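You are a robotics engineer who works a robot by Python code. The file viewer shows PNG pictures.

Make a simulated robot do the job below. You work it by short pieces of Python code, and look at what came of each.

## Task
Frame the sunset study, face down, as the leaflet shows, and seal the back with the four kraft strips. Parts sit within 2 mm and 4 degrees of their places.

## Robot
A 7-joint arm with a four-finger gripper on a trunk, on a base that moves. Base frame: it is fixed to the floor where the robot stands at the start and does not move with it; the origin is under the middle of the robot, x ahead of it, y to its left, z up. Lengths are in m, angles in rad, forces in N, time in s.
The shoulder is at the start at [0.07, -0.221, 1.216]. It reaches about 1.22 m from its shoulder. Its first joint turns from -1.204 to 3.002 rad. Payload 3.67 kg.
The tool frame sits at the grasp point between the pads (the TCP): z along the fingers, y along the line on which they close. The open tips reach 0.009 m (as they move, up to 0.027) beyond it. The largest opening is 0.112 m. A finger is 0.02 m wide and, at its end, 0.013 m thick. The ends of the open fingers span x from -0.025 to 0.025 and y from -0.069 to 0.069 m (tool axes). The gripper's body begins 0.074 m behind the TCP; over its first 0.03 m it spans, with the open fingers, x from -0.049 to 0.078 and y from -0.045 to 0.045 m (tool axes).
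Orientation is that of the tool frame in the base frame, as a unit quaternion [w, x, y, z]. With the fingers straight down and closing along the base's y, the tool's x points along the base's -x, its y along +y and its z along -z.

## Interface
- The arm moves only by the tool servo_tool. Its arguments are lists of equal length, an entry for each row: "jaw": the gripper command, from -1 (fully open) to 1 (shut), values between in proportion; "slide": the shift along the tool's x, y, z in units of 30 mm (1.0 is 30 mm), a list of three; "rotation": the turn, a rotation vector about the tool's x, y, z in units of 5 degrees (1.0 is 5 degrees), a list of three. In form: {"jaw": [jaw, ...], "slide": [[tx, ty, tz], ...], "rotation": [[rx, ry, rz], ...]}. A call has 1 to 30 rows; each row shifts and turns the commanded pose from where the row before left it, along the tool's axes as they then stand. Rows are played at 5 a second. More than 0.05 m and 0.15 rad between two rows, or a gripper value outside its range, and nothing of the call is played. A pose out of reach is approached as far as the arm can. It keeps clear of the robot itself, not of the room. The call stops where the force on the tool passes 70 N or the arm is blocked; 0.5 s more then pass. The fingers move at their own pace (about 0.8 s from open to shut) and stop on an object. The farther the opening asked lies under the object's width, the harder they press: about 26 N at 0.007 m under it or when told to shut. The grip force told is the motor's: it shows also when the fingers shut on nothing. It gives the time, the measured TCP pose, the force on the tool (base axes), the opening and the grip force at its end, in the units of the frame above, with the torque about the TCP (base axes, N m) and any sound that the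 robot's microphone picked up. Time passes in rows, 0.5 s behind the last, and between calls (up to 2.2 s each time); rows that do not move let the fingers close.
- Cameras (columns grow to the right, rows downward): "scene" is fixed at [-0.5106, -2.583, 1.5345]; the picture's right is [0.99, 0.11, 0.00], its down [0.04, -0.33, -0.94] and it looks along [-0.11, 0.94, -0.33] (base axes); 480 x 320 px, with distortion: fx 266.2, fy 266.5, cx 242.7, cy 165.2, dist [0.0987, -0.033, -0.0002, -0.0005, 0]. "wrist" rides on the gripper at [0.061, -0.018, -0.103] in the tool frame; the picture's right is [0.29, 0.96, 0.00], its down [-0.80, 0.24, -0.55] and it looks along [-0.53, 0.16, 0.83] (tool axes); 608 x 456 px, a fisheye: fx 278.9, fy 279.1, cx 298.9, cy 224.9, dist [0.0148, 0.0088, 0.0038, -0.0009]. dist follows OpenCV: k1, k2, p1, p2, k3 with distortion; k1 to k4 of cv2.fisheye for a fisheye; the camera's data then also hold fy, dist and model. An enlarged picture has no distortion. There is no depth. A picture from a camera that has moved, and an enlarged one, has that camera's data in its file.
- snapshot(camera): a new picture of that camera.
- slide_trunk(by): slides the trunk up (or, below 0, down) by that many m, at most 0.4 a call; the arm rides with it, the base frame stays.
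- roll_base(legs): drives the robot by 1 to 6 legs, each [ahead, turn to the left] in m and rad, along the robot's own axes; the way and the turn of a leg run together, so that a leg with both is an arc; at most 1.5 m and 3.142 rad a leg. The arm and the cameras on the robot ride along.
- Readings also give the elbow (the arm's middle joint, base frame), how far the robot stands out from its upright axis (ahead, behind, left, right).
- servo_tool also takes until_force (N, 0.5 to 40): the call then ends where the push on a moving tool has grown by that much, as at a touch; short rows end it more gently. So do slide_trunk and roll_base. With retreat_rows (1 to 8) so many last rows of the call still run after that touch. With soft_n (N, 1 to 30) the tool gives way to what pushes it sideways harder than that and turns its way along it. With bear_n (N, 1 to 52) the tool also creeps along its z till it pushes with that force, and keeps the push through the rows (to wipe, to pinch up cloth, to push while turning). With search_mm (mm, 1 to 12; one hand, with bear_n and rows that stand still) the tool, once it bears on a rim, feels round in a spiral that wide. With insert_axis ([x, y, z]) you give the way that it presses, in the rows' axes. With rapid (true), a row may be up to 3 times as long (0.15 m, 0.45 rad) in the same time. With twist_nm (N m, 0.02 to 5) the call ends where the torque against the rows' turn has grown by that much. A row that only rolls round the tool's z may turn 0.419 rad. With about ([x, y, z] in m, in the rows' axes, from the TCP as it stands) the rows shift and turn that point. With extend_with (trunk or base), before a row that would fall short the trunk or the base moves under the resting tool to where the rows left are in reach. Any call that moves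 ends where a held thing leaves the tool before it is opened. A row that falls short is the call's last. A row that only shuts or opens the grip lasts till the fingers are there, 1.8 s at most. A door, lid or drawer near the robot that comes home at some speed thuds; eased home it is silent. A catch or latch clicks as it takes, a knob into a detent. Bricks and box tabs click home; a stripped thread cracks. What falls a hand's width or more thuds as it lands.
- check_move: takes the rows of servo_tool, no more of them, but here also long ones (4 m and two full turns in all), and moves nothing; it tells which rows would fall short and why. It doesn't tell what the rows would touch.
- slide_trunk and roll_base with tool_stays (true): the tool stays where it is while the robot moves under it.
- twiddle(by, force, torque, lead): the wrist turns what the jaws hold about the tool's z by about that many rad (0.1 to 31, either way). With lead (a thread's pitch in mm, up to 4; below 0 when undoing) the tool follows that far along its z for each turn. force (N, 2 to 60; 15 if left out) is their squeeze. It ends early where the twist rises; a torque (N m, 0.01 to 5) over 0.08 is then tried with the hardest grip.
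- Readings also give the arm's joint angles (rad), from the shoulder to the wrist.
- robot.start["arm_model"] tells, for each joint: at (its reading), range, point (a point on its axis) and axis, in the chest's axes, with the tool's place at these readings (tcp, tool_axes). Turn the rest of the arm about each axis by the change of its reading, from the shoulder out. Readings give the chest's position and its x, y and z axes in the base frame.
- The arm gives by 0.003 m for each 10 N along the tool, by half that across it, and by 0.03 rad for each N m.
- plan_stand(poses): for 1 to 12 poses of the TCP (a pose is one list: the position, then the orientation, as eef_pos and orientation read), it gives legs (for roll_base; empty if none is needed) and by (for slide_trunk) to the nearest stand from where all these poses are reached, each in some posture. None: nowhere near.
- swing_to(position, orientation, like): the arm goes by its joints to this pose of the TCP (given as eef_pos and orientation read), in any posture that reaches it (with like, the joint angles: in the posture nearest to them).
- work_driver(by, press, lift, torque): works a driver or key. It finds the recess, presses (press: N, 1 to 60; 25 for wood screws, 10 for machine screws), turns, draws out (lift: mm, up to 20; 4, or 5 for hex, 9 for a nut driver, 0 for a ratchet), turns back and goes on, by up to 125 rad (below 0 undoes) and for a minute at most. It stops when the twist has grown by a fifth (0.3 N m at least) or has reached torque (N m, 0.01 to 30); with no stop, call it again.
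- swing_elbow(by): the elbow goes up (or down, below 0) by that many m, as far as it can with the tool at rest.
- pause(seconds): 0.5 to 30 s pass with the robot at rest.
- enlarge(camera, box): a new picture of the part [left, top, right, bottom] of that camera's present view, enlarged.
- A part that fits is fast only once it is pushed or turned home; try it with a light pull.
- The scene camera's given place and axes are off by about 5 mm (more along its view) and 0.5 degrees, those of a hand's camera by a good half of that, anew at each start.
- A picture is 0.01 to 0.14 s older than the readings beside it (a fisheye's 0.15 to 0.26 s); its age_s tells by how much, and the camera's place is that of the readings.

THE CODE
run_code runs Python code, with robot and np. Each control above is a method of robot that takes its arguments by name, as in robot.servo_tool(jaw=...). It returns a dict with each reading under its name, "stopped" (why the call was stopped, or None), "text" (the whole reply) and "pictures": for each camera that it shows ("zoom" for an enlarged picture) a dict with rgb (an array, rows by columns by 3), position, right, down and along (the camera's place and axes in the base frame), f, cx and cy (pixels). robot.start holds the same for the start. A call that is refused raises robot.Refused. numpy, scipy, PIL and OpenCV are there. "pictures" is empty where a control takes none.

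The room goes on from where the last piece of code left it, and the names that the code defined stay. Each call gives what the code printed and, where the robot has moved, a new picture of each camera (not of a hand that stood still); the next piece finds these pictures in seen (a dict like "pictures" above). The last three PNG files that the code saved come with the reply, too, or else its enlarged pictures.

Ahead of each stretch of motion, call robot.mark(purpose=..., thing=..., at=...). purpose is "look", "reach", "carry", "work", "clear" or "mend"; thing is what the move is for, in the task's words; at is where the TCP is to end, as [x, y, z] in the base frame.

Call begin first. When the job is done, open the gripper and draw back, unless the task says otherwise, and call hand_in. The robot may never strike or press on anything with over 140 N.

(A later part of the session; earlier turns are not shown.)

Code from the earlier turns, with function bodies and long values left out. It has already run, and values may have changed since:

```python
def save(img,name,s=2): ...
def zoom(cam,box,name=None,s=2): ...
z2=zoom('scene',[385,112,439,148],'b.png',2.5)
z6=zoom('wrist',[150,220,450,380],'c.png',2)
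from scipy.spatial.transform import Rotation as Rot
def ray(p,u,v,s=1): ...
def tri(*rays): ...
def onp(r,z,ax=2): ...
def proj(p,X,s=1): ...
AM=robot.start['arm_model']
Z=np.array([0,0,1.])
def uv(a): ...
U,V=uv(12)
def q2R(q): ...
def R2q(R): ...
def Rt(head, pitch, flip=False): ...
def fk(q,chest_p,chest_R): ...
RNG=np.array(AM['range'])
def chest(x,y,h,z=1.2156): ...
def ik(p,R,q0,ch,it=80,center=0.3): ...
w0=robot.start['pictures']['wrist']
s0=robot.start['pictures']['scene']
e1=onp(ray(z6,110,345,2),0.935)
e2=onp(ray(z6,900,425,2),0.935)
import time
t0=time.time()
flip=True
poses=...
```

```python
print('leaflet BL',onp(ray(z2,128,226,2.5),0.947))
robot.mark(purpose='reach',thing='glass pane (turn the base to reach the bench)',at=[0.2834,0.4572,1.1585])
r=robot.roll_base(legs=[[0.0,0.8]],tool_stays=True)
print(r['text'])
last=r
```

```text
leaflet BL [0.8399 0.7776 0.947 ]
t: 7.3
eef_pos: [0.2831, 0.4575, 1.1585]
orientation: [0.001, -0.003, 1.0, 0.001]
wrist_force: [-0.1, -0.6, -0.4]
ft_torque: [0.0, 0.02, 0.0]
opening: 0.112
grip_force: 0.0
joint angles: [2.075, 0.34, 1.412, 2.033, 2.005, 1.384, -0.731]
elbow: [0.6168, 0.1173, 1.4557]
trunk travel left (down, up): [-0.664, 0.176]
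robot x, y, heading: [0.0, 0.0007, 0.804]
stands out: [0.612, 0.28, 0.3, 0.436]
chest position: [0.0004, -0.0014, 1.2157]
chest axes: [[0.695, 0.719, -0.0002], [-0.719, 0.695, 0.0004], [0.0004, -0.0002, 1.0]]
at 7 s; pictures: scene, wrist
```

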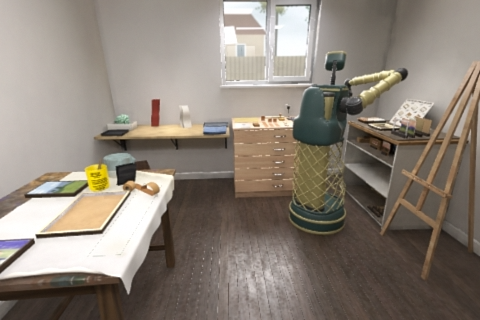

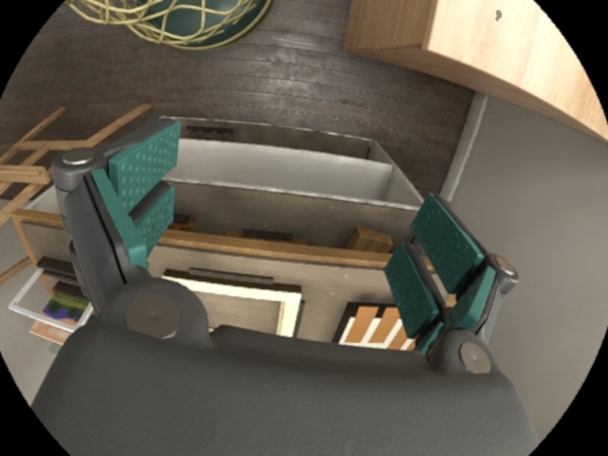

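```python
from scipy.spatial.transform import Slerp
from scipy.interpolate import PchipInterpolator
JAW=-1.0
def pose(r=None):
    r=r or last; return np.array(r['eef_pos'],float),q2R(r['orientation'])
def jw(w): return float(np.clip(1-2*w/0.112,-1,1))
def rows_from(path,jaws,start=None):
    p,R=start or pose(); S=[];Q=[]
    for P,RR in path:
        S.append([float(a) for a in R.T@(np.array(P)-p)/0.03]);Q.append([float(a) for a in np.degrees(Rot.from_matrix(R.T@RR).as_rotvec())/5]);p,R=np.array(P),RR
    return dict(jaw=[float(j) for j in jaws],slide=S,rotation=Q)
def mkpath(wps,step=0.03,astep=0.11,start=None,ease=True,nmin=1):
    p,R=start or pose(); P=[p]+[np.array(w[0],float) for w in wps];RR=[R]+[w[1] for w in wps]
    d=[max(np.linalg.norm(P[i+1]-P[i])/step,Rot.from_matrix(RR[i].T@RR[i+1]).magnitude()/astep,1e-3) for i in range(len(wps))]
    s=np.r_[0,np.cumsum(d)];n=max(nmin,int(np.ceil(s[-1]-1e-6)))
    w=np.ones(n)
    if ease and n>=2: w=np.r_[0.5,np.ones(n-1),0.5,0.2]
    t=np.minimum(np.cumsum(w)/w.sum()*s[-1],s[-1])
    f=PchipInterpolator(s,np.array(P)); sl=Slerp(s,Rot.from_matrix(np.array(RR)))
    return [(f(a),sl(a).as_matrix()) for a in t]
def show(r):
    p,R=pose(r)
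    print('t',r['t'],'pos',p,'uvz',np.array([p@U,p@V,p[2]]),'pitch %.2f'%np.degrees(np.arcsin(np.clip(-R[2,2],-1,1))),'xhead %.2f xz %.2f'%(np.degrees(np.arctan2(R[1,0],R[0,0]))-90,np.degrees(np.arcsin(R[2,0]))),'F',r['wrist_force'],'T',r['ft_torque'],'open',r['opening'],'grip',r['grip_force'],'stopped',r['stopped'])
    known=('t:','eef_pos','orientation','wrist_force','ft_torque','opening','grip_force','elbow','trunk travel','robot x','stands out','chest')
    print('   ',' | '.join(l for l in r['text'].split('\n') if not l.startswith(known)))
def play(path,jaws=None,start=None,check=True,**kw):
    global last,JAW
    if jaws is None: jaws=[JAW]*len(path)
    if np.isscalar(jaws): jaws=[jaws]*len(path)
    rows=rows_from(path,jaws,start)
    for i in range(0,len(path),30):
        a={k:v[i:i+30] for k,v in rows.items()}
        r=robot.servo_tool(**a,**kw);last=r;JAW=a['jaw'][-1]
        if r['stopped']:break
    show(r);return r
def chk(path,start=None):
    rows=rows_from(path[:30],[JAW]*len(path[:30]),start); t=robot.check_move(**rows)['text'];print(len(path),'rows:',t);return t
def W(u,v,z): return u*U+v*V+z*Z
R0=np.diag([-1.,1,-1])
R1=Rot.from_euler('z',-6,degrees=True).as_matrix()@R0
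R1=Rot.from_rotvec(-V*np.radians(25)).as_matrix()@R1
p1=np.array([0.48,0.50,1.24])-R1@np.array([0.061,-0.018,-0.103]);print(p1)
path=mkpath([(p1,R1)],step=0.04);chk(path)
robot.mark(purpose='reach',thing='glass pane',at=[0.80,0.135,1.12])
r=play(path)
```

```text
[0.5793 0.5193 1.1735]
10 rows: every row is in reach
t 9.8 pos [0.5786 0.5204 1.1733] uvz [0.6742 0.3887 1.1733] pitch 64.90 xhead 82.40 xz -23.81 F [0.2, -0.7, 0.4] T [0.01, 0.0, 0.0] open 0.112 grip 0.1 stopped None
    joint angles: [2.128, 0.466, 1.176, 1.787, 1.602, 1.466, -0.995] | joints allow a turn about the tool's z of: [4.014, -1.92]
at 10 s; pictures: scene, wrist
```

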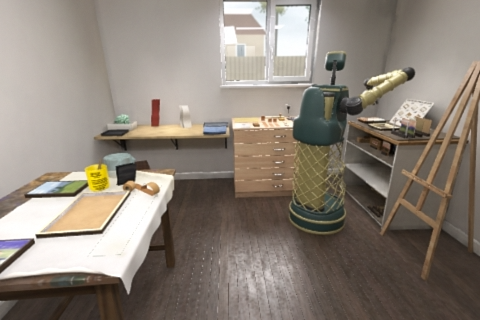

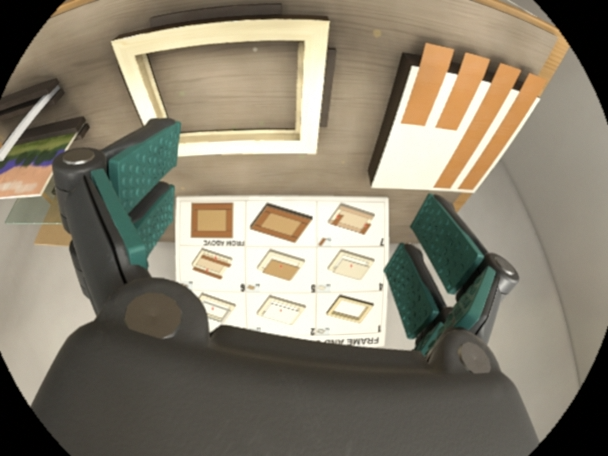

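```python
A={}
A['pose']=pose();A['full']=seen['wrist']
A['leaf']=zoom('wrist',[170,170,395,360]);save(A['leaf']['rgb'][::-1,::-1],'a.png',2)
A['l9']=zoom('wrist',[172,185,252,265]);save(A['l9']['rgb'][::-1,::-1],'b.png',2)
A['l78']=zoom('wrist',[245,170,390,300]);save(A['l78']['rgb'][::-1,::-1],'c.png',2)
```

```text
at 10 s; pictures: a.png, b.png, c.png
```

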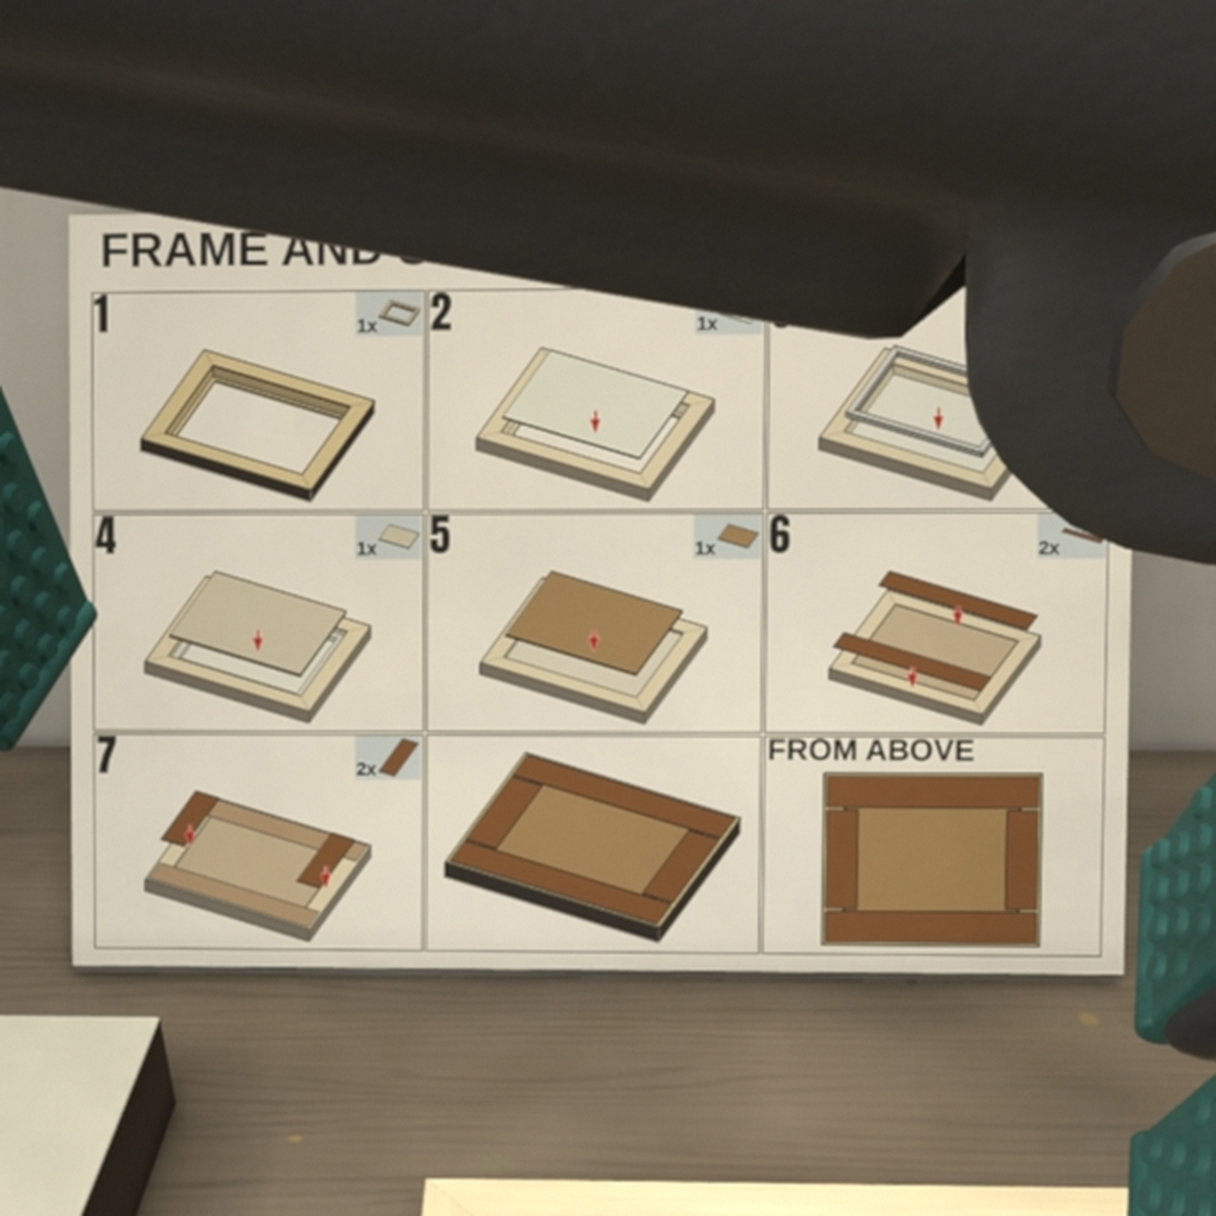

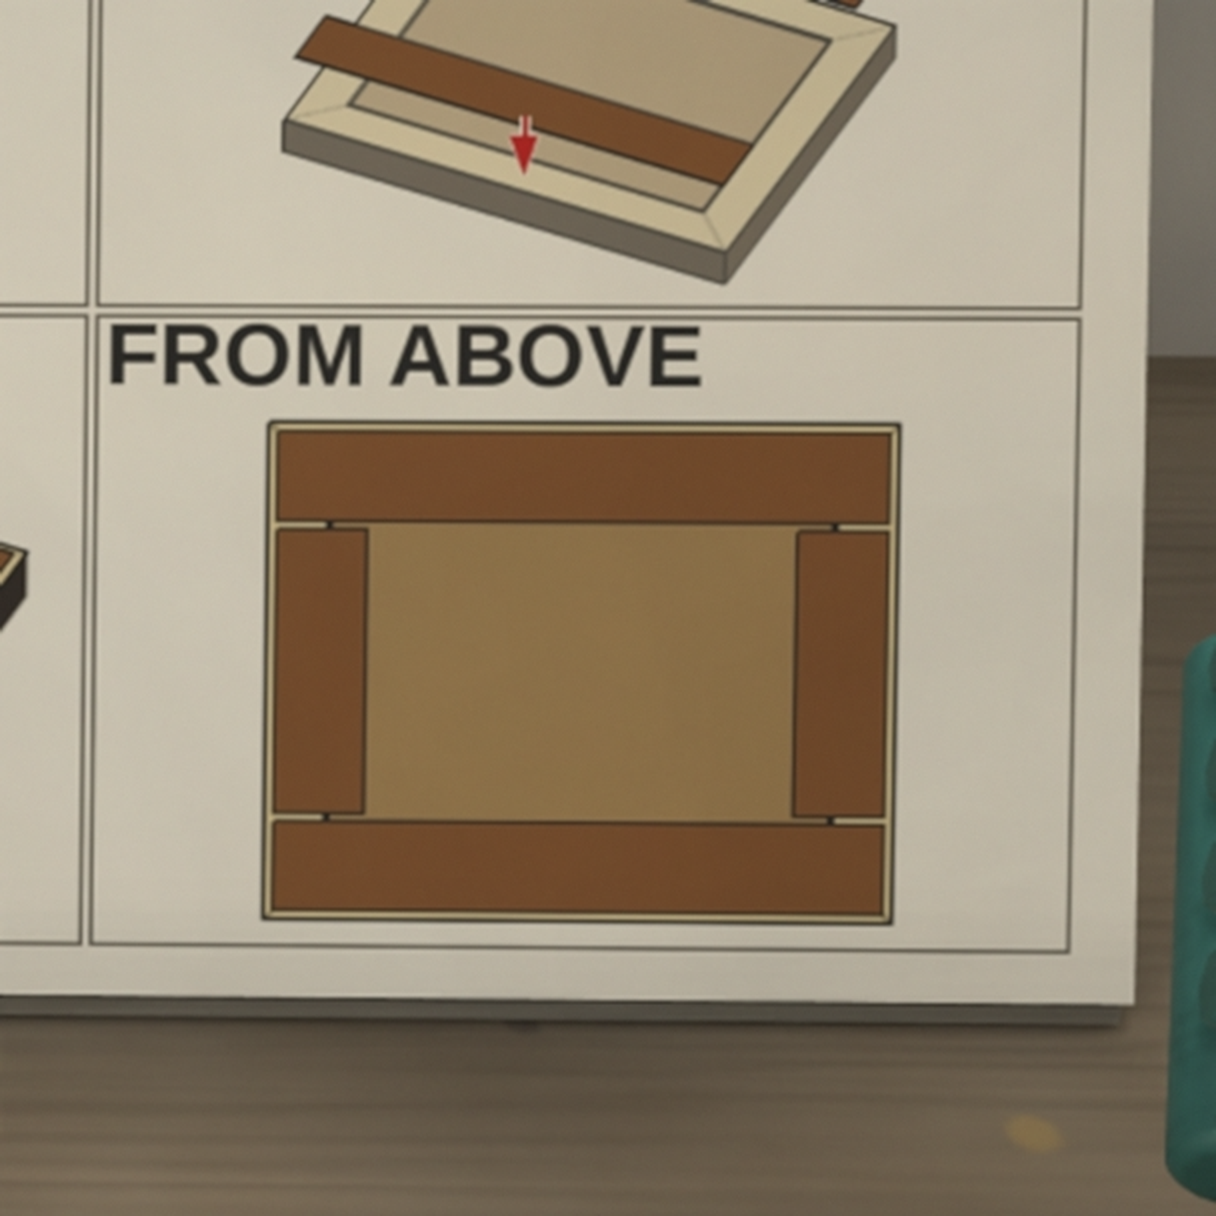

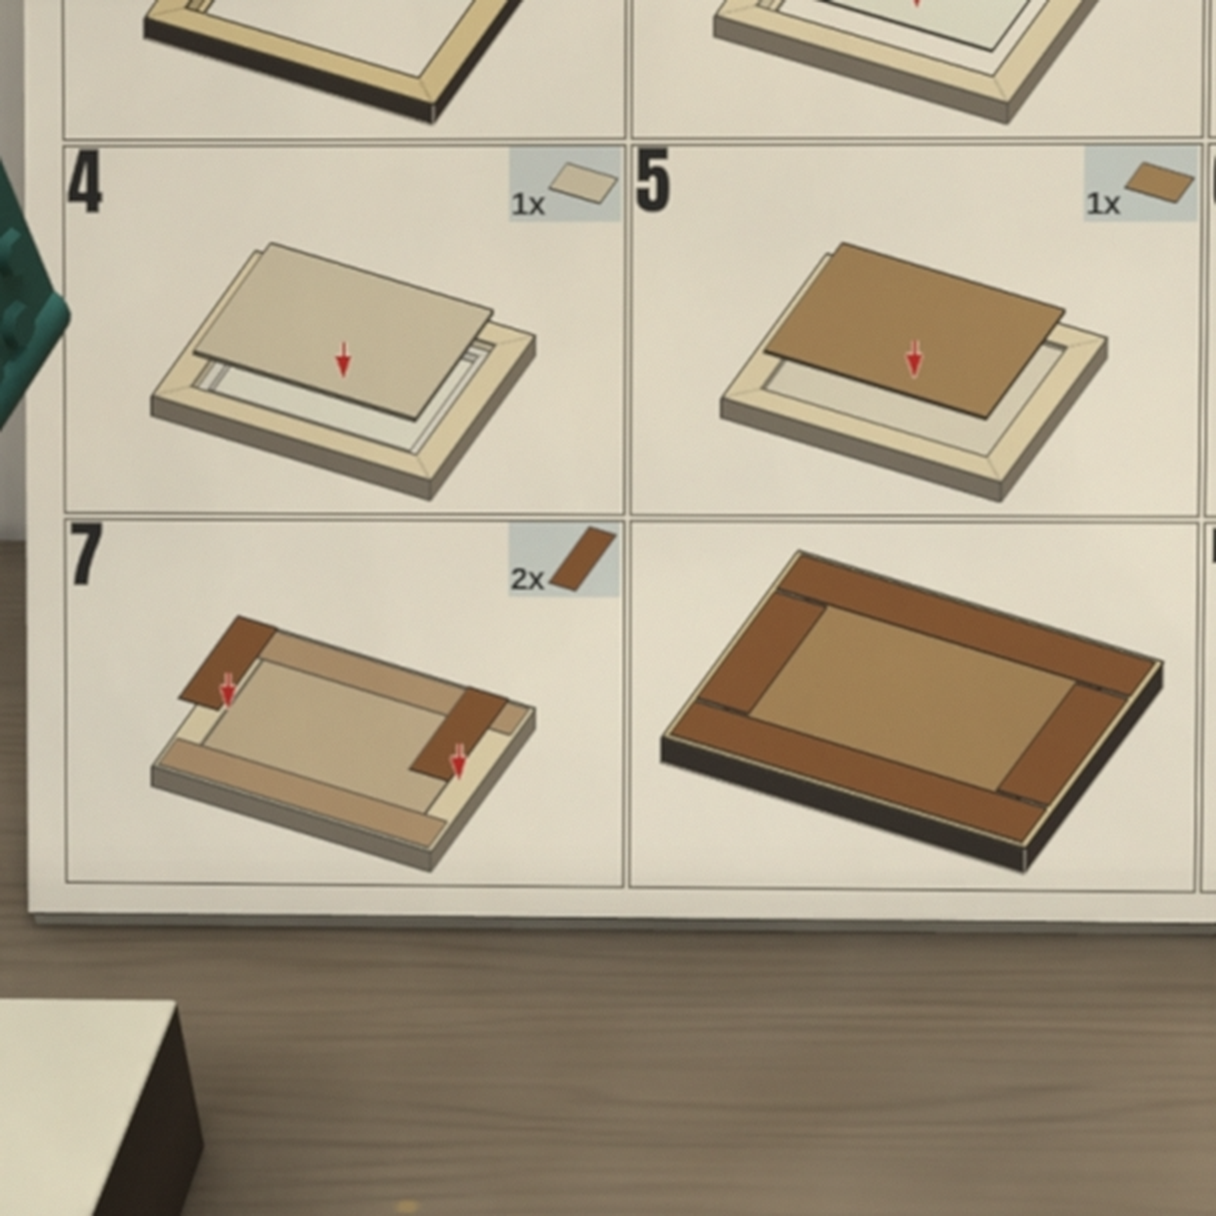

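```python
A['frame']=zoom('wrist',[105,5,345,175],'a.png',2)
A['strips']=zoom('wrist',[365,35,550,200],'b.png',2)
A['fr_r']=zoom('wrist',[230,10,345,165],'c.png',2)
A['fr_l']=zoom('wrist',[105,20,215,165])
A['stands']=zoom('wrist',[0,70,100,250])
```

```text
at 10 s; pictures: a.png, b.png, c.png
```

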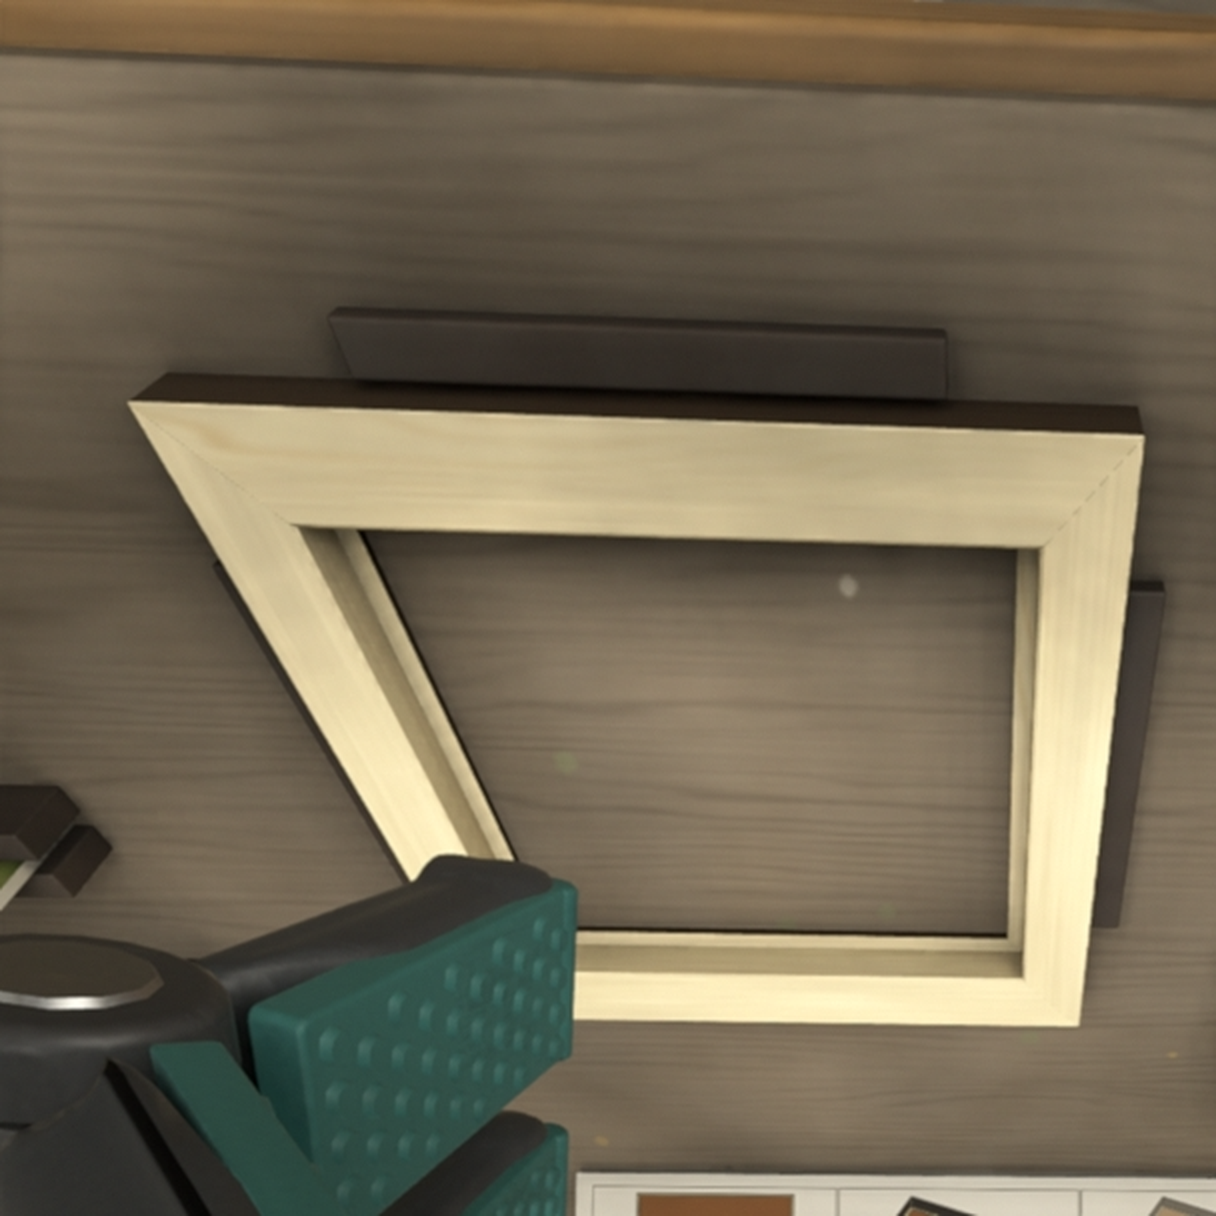

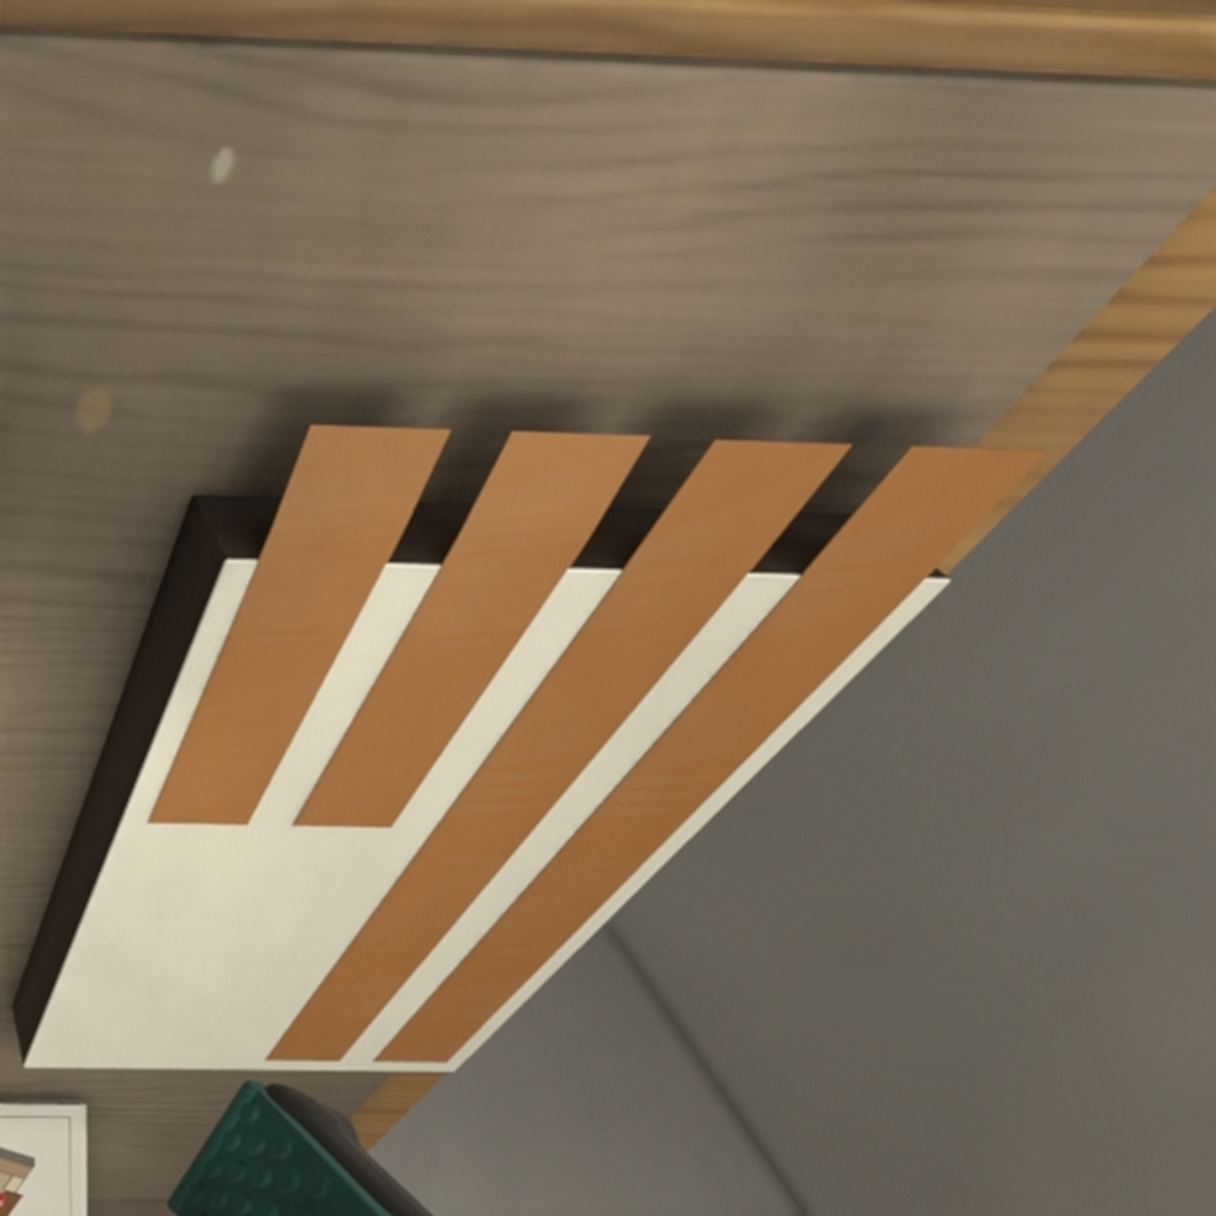

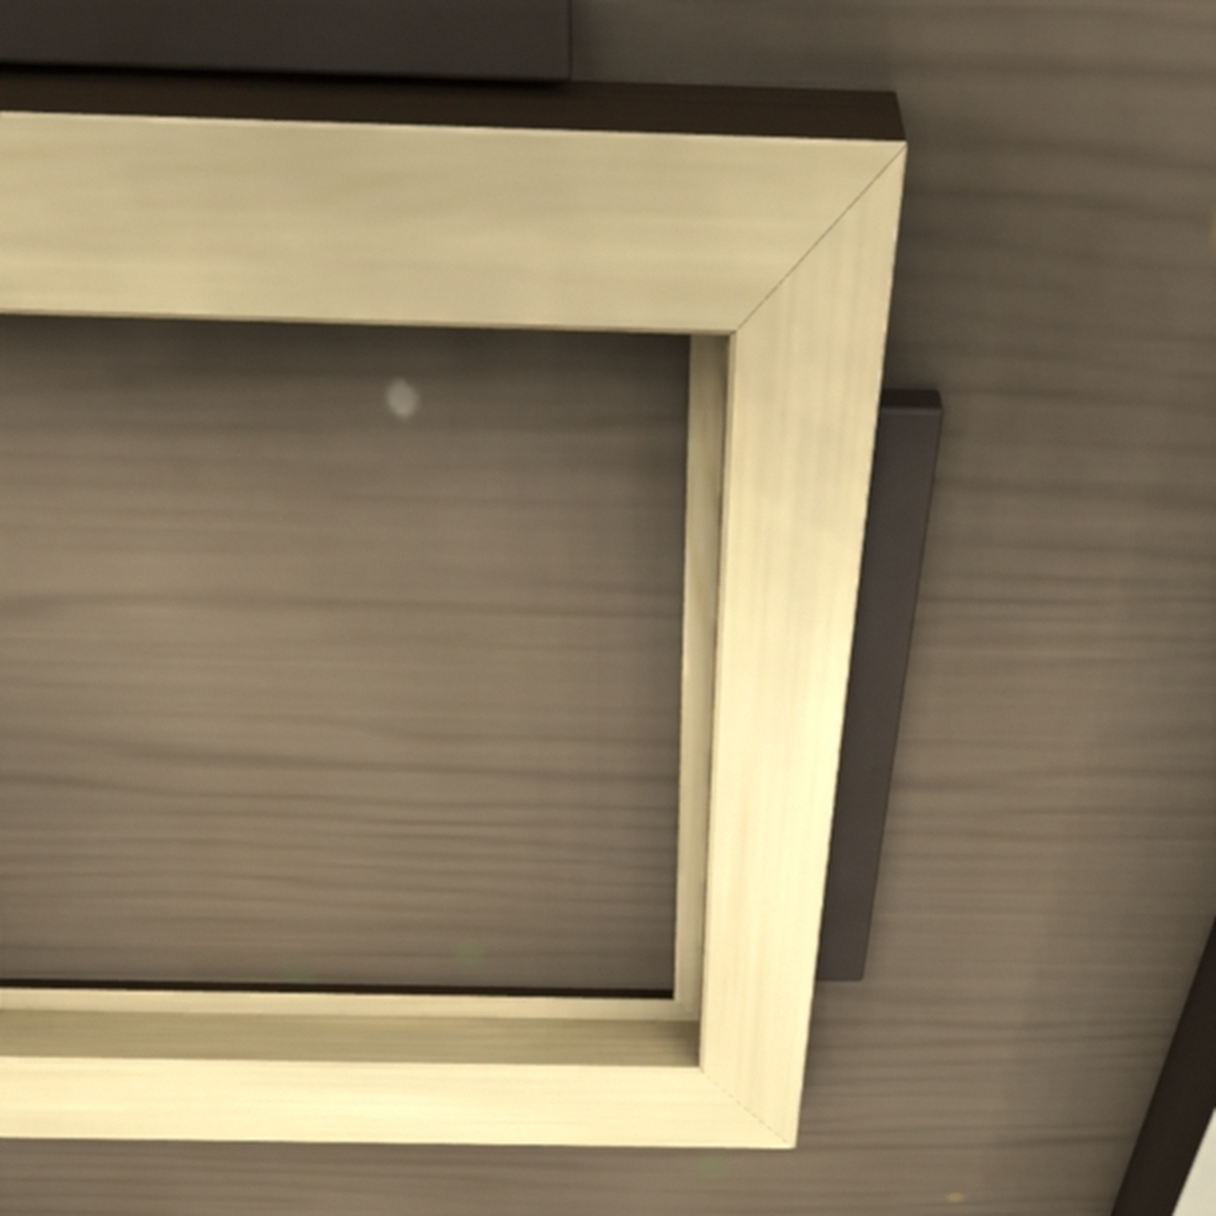

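```python
def uvz(p): p=np.array(p); return np.array([p@U,p@V,p[2]])
for n,(a,b) in dict(nl=(129,401),nr=(1144,435),fr=(1079,1026),inl=(298,525),inr=(1043,547),ifr=(1023,979)).items(): print(n,uvz(onp(ray(A['frame'],a,b,2),0.965)))
print(tri(ray(A['frame'],129,401,2),ray(z6,121,490,2)),tri(ray(A['frame'],1144,435,2),ray(z6,618,532,2)))
R2=Rot.from_euler('z',-62,degrees=True).as_matrix()@R0
p2=np.array([0.70,0.40,1.165])
path=mkpath([(p2,R2)],step=0.04,astep=0.14);chk(path)
r=play(path)
```

```text
nl [0.6476 0.1918 0.965 ]
nr [0.6586 0.4175 0.965 ]
fr [0.8406 0.4087 0.965 ]
inl [0.6711 0.2136 0.965 ]
inr [0.6799 0.3944 0.965 ]
ifr [0.8164 0.3871 0.965 ]
(array([0.6049, 0.3047, 0.9379]), [0.0, 0.0]) (array([0.5662, 0.5502, 0.9346]), [0.0001, 0.0001])
10 rows: every row is in reach
t 12.6 pos [0.7021 0.399  1.1654] uvz [0.7697 0.2443 1.1654] pitch 89.89 xhead 27.90 xz 0.10 F [-0.6, 0.1, 0.4] T [0.01, -0.01, -0.02] open 0.112 grip 0.0 stopped None
    joint angles: [2.098, 0.759, 1.162, 1.676, 1.939, 1.506, -0.429] | joints allow a turn about the tool's z of: [4.014, -2.618]
at 13 s; pictures: scene, wrist
```

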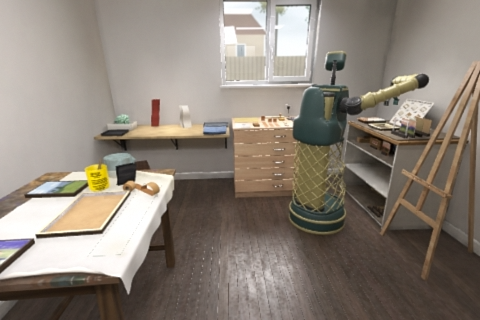

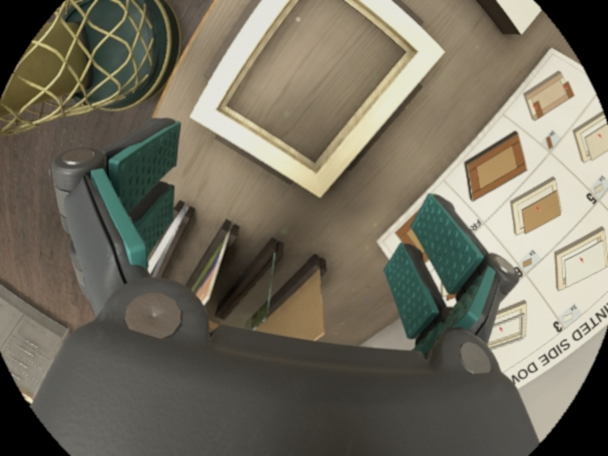

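```python
B={};B['pose']=pose();B['full']=seen['wrist']
B['frame']=zoom('wrist',[185,0,450,205],'a.png',2)
B['stands']=zoom('wrist',[140,190,340,350],'b.png',2)
B['fr_c']=zoom('wrist',[280,130,360,205],'c.png',2)
B['leaf']=zoom('wrist',[440,40,607,320])
```

```text
at 13 s; pictures: a.png, b.png, c.png
```

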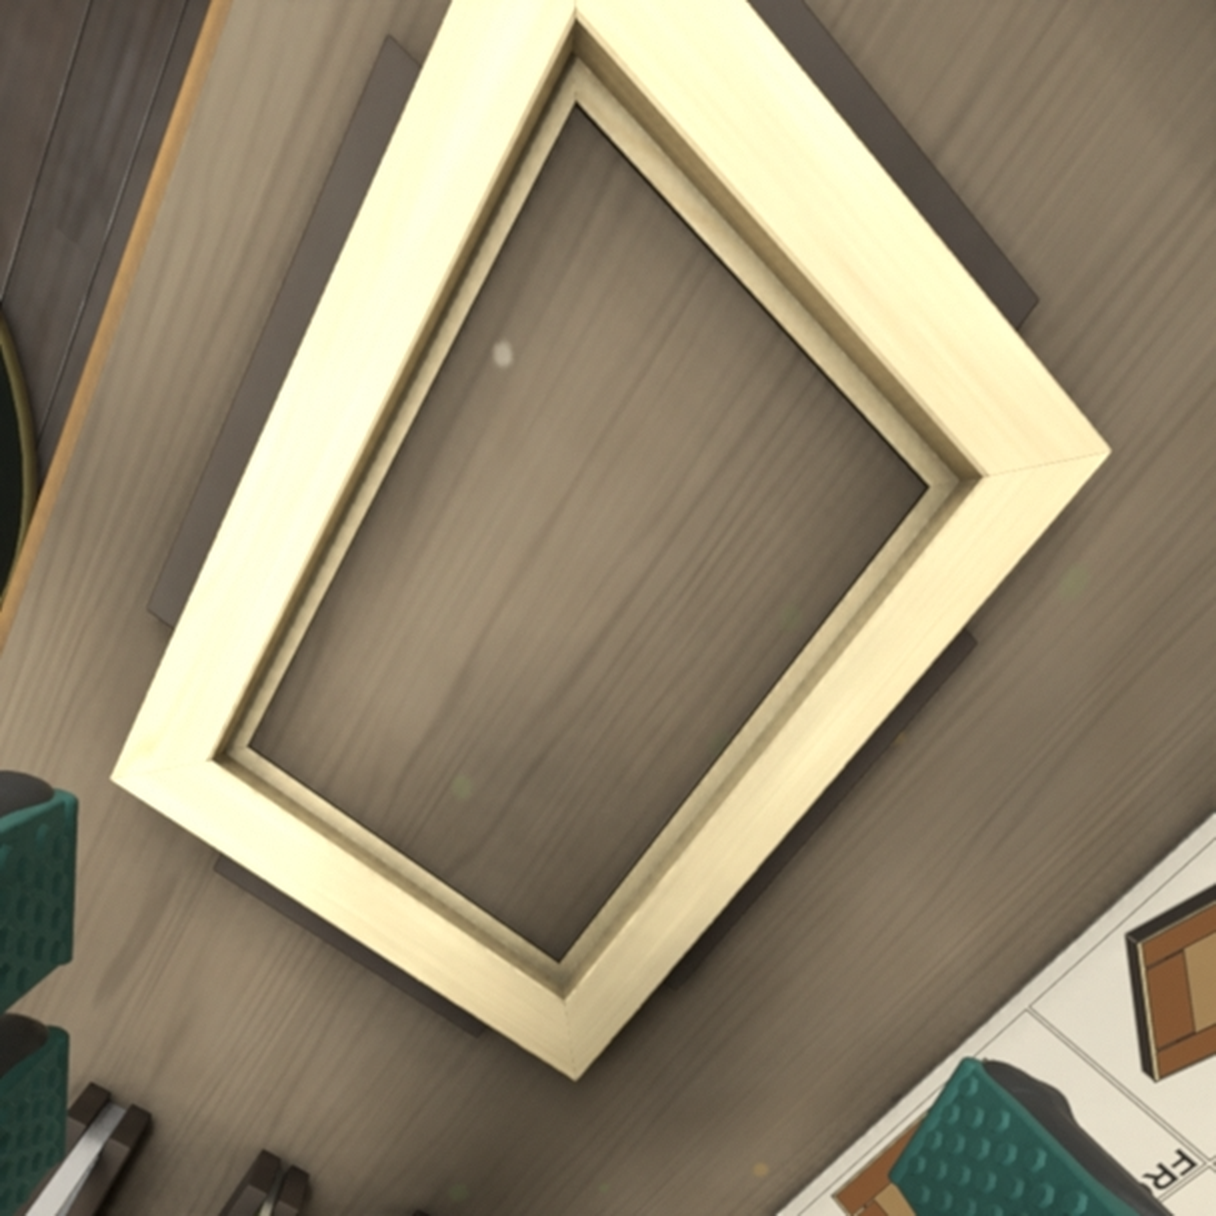

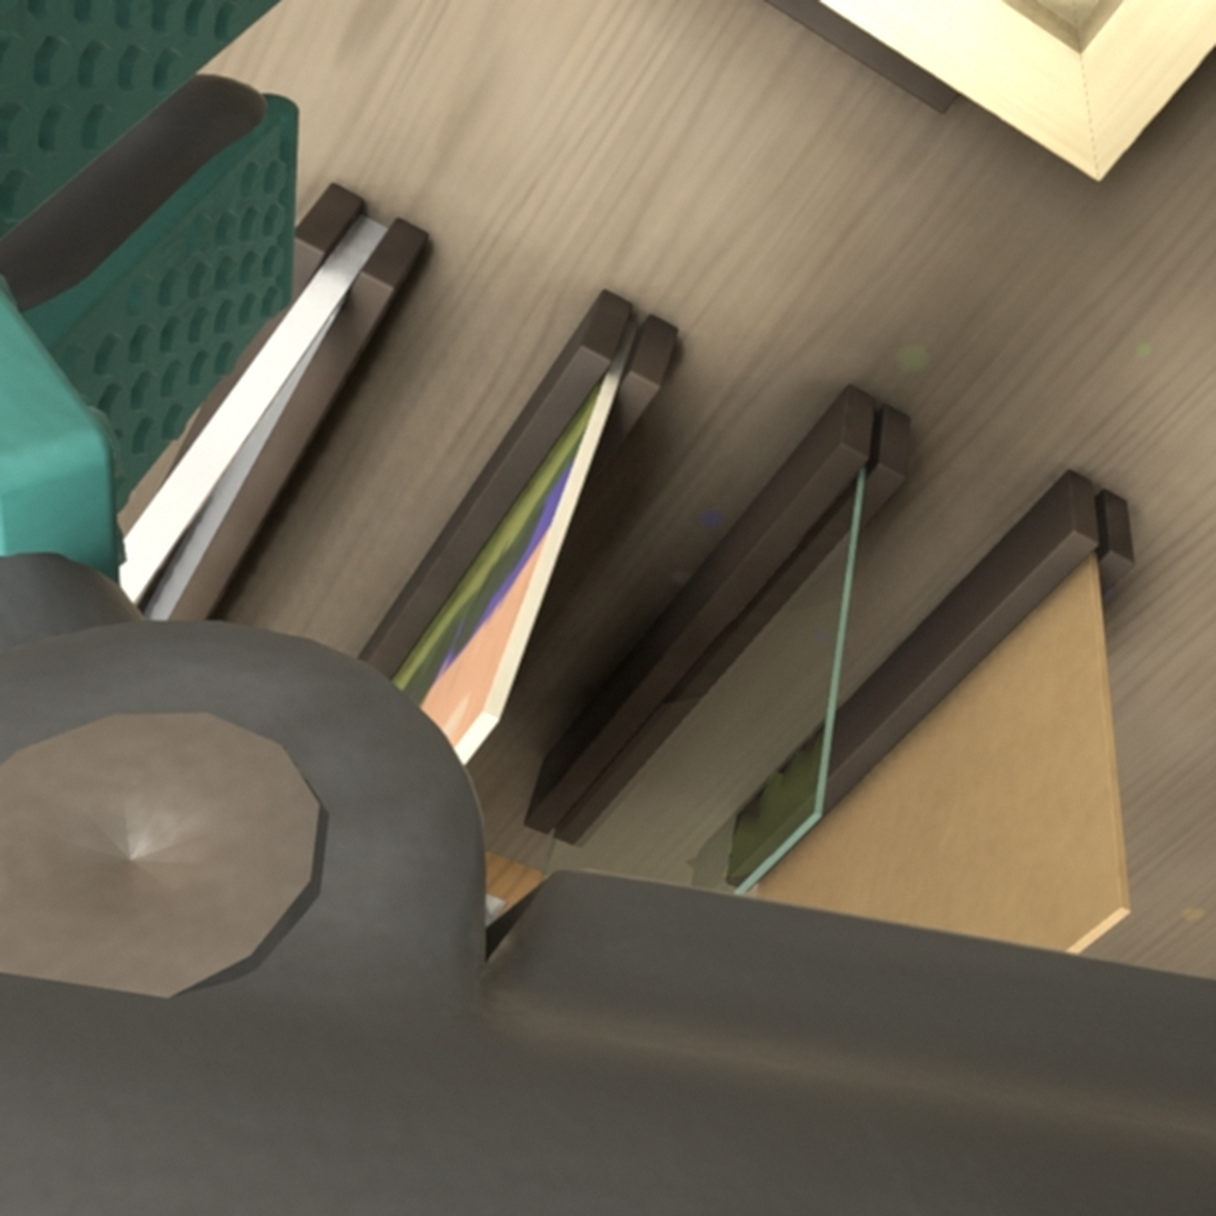

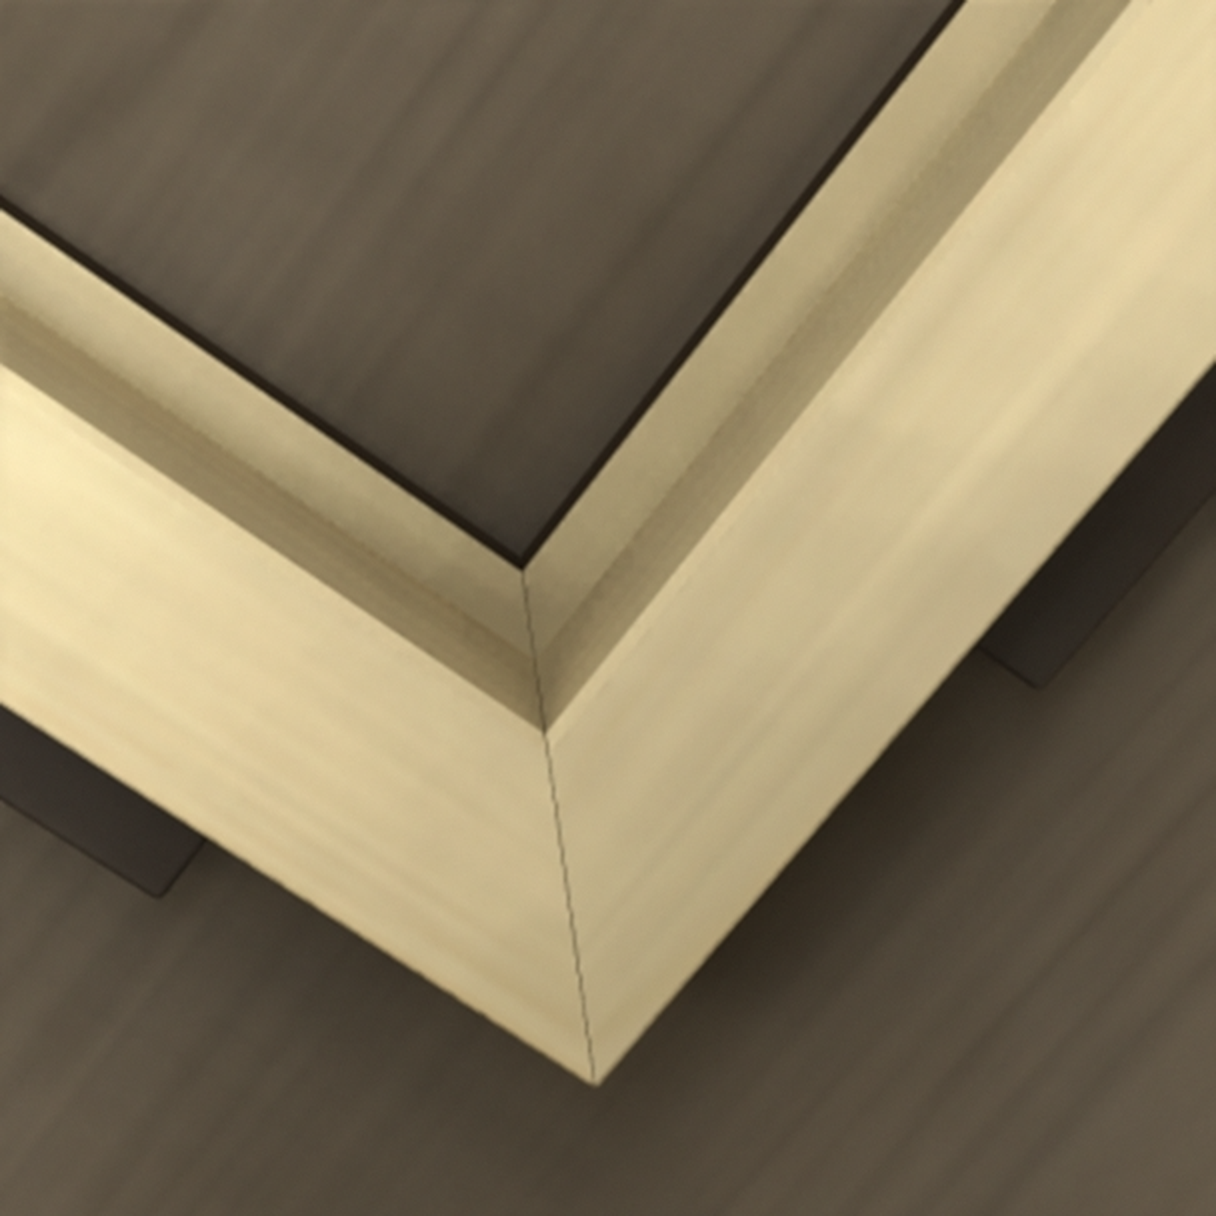

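```python
from scipy.optimize import least_squares
def camR(p):
    M=np.stack([p['right'],p['down'],p['along']],1);u,s,vt=np.linalg.svd(M);return u@vt
S0={'pose':pose(robot.start),'full':robot.start['pictures']['wrist']}
for D in (S0,A,B):
    p,R=D['pose'];c=D['full'];print(R.T@(c['position']-p),Rot.from_matrix(R.T@camR(c)).as_rotvec())
OBS=[] # view, pic, name, u, v, scale, sigma(px at scale)
def ob(view,pic,s,sig=1.5,**k):
    for n,(a,b) in k.items(): OBS.append((view,pic,n,a,b,s,sig))
# frame points: o/i/l/b = outer top, inner top, lip edge, outer bottom ; n/f near/far ; l/h low/high v
ob('S',z6,2,o_nl=(121,490),o_nh=(618,532),b_nl=(136,463),b_nh=(617,505),i_nh=(566,561),blk_nl=(789,620),blkb_nl=(777,563),s1a=(819,581),s1b=(887,586),s1c=(770,714),s1d=(829,718),s2c=(857,720),s2d=(916,724),dot1=(769,471),dot2=(721,531))
ob('A',A['frame'],2,o_nl=(128,401),o_nh=(1144,435),o_fh=(1079,1026),i_nl=(298,525),i_nh=(1043,547),i_fh=(1023,979),l_fh=(1007,938),b_nl=(168,373),b_nh=(1138,407),dot3=(848,586),dot4=(566,762),dot5=(601,1141))
ob('A',A['fr_r'],2,o_nh=(907,141),o_fh=(795,1148),i_nh=(736,332),i_fh=(701,1068),l_fh=(674,999),b_nh=(895,92),dot3=(402,399))
ob('A',A['strips'],2,blk_nl=(227,559),blkb_nl=(192,495),s1a=(310,424),s1b=(451,429),s1c=(148,823),s1d=(248,824),s2c=(292,825),s2d=(392,827),dot1=(222,165),dot2=(93,411))
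ob('B',B['frame'],2,o_nl=(110,778),o_fl=(576,1081),o_fh=(1111,451),i_nl=(212,761),i_fl=(566,1001),i_fh=(984,476),i_nh=(577,17),l_nl=(247,747),l_fl=(558,962),l_fh=(930,487),l_nh=(577,102),dot3=(502,354),dot4=(462,787),dot5=(760,1169))
ob('B',B['fr_c'],2,sig=3,o_fl=(596,1087),i_fl=(546,738),l_fl=(523,570))
FP=dict(cx=0.66,cy=0.45,yaw=np.radians(9.3),zt=0.965,ou=0.182,ov=0.226,rim=0.021,lip=0.007,dep=0.015,h=0.018)
def fpt(n,F):
    u,v=uv(np.degrees(F['yaw']));k=n[0];su=-1 if n[2]=='n' else 1;sv=-1 if n[3]=='l' else 1
    ins={'o':0,'b':0,'i':F['rim'],'l':F['rim']+F['lip']}[k];z=F['zt']-{'o':0,'i':0,'b':F['h'],'l':F['dep']}[k]
    return np.array([F['cx'],F['cy'],z])+su*(F['ou']/2-ins)*u+sv*(F['ov']/2-ins)*v
def isf(n): return len(n)==4 and n[1]=='_'
CAL=np.zeros(6);VN={};PTS={}
def fix(pic,view=None,cal=None,vn=None):
    cal=CAL if cal is None else cal
    if vn is None: vn=VN.get(view,np.zeros(6))
    R=camR(pic);d=cal+vn;q=dict(pic);q['position']=np.array(pic['position'])+R@d[:3];R=R@Rot.from_rotvec(d[3:]).as_matrix()
    q['right'],q['down'],q['along']=R.T;return q
EXTRA=[]
def BA(sp=0.0003,sr=0.001,verbose=True):
    global CAL,FP
    views=sorted({o[0] for o in OBS});names=sorted({o[2] for o in OBS if not isf(o[2])})
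    names=[n for n in names if len({o[0] for o in OBS if o[2]==n})>1]
    for n in names:
        if n not in PTS: PTS[n]=tri(*[ray(fix(o[1]),o[3],o[4],o[5]) for o in OBS if o[2]==n])[0]
    ks=list(FP);x0=np.r_[CAL,[FP[k] for k in ks],np.zeros(6*len(views)),np.concatenate([PTS[n] for n in names])]
    use=[o for o in OBS if isf(o[2]) or o[2] in names]
    def un(x):
        F=dict(zip(ks,x[6:6+len(ks)]));i=6+len(ks);vn={v:x[i+6*j:i+6*j+6] for j,v in enumerate(views)};i+=6*len(views)
        return x[:6],F,vn,{n:x[i+3*j:i+3*j+3] for j,n in enumerate(names)}
    def res(x):
        cal,F,vn,P=un(x);r=[];cache={}
        for v,pic,n,a,b,s,sig in use:
            if id(pic) not in cache: cache[id(pic)]=fix(pic,cal=cal,vn=vn[v])
            X=fpt(n,F) if isf(n) else P[n]
            r+=list((proj(cache[id(pic)],X,s)[0]-[a,b])/sig)
        r+=list(cal[:3]/0.003)+list(cal[3:]/0.005)
        for v in views:r+=list(vn[v][:3]/sp)+list(vn[v][3:]/sr)
        for f in EXTRA:r+=list(f(cal,F,P))
        return np.array(r)
    s=least_squares(res,x0,x_scale=0.001,loss='soft_l1',f_scale=2)
    CAL,FP,vn,P=un(s.x);VN.update(vn);PTS.update(P)
    sd=np.sqrt(np.diag(np.linalg.inv(s.jac.T@s.jac)))
    if verbose:
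        print('cost',s.cost,'n',len(s.fun));print('CAL',CAL,sd[:6]);print({k:(round(float(FP[k]),4),round(float(sd[6+i]),4)) for i,k in enumerate(ks)},np.degrees(FP['yaw']))
        for v in views:print(v,VN[v])
        for i,o in enumerate(use):
            e=s.fun[2*i:2*i+2]
            if np.abs(e).max()>2:print('  big',o[0],o[2],e*o[6])
BA()
for n in PTS:print(n,PTS[n])
```

```text
[ 0.0607 -0.0189 -0.1037] [-0.5054 -0.3759  1.2388]
[ 0.0611 -0.019  -0.1027] [-0.5033 -0.3804  1.2397]
[ 0.0625 -0.0195 -0.1027] [-0.5055 -0.3745  1.2388]
cost 21.724284915516414 n 146
CAL [0.0011 0.0039 0.0012 0.0018 0.003  0.0019] [0.0021 0.0021 0.0019 0.0016 0.0019 0.0018]
{'cx': (0.6857, 0.0014), 'cy': (0.446, 0.002), 'yaw': (0.1614, 0.0021), 'zt': (0.9386, 0.0042), 'ou': (0.1995, 0.0012), 'ov': (0.2491, 0.0015), 'rim': (0.0247, 0.0002), 'lip': (0.0066, 0.0002), 'dep': (0.0161, 0.0007), 'h': (0.0197, 0.0005)} 9.246333665201831
A [ 0.0001 -0.0001  0.0001  0.0016  0.0005 -0.    ]
B [-0.0001  0.      0.0001 -0.0003 -0.0003 -0.0002]
S [-0.      0.0001 -0.0001 -0.001  -0.0001  0.0003]
  big A o_fh [ 0.3057 -3.2039]
  big A i_nh [-3.5925  1.0631]
blk_nl [0.587  0.6532 0.9553]
blkb_nl [0.5871 0.6528 0.917 ]
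dot1 [0.5243 0.6222 0.915 ]
dot2 [0.5745 0.6148 0.9143]
dot3 [0.6234 0.4794 0.9188]
dot4 [0.6957 0.3852 0.9187]
dot5 [0.9029 0.3623 0.9244]
s1a [0.5557 0.6564 0.9535]
s1b [0.5501 0.6926 0.9528]
s1c [0.6703 0.677  0.9543]
s1d [0.6637 0.7119 0.9548]
s2c [0.6617 0.7285 0.9542]
s2d [0.6557 0.7642 0.9543]
at 13 s; pictures: none, as the robot has not moved
```

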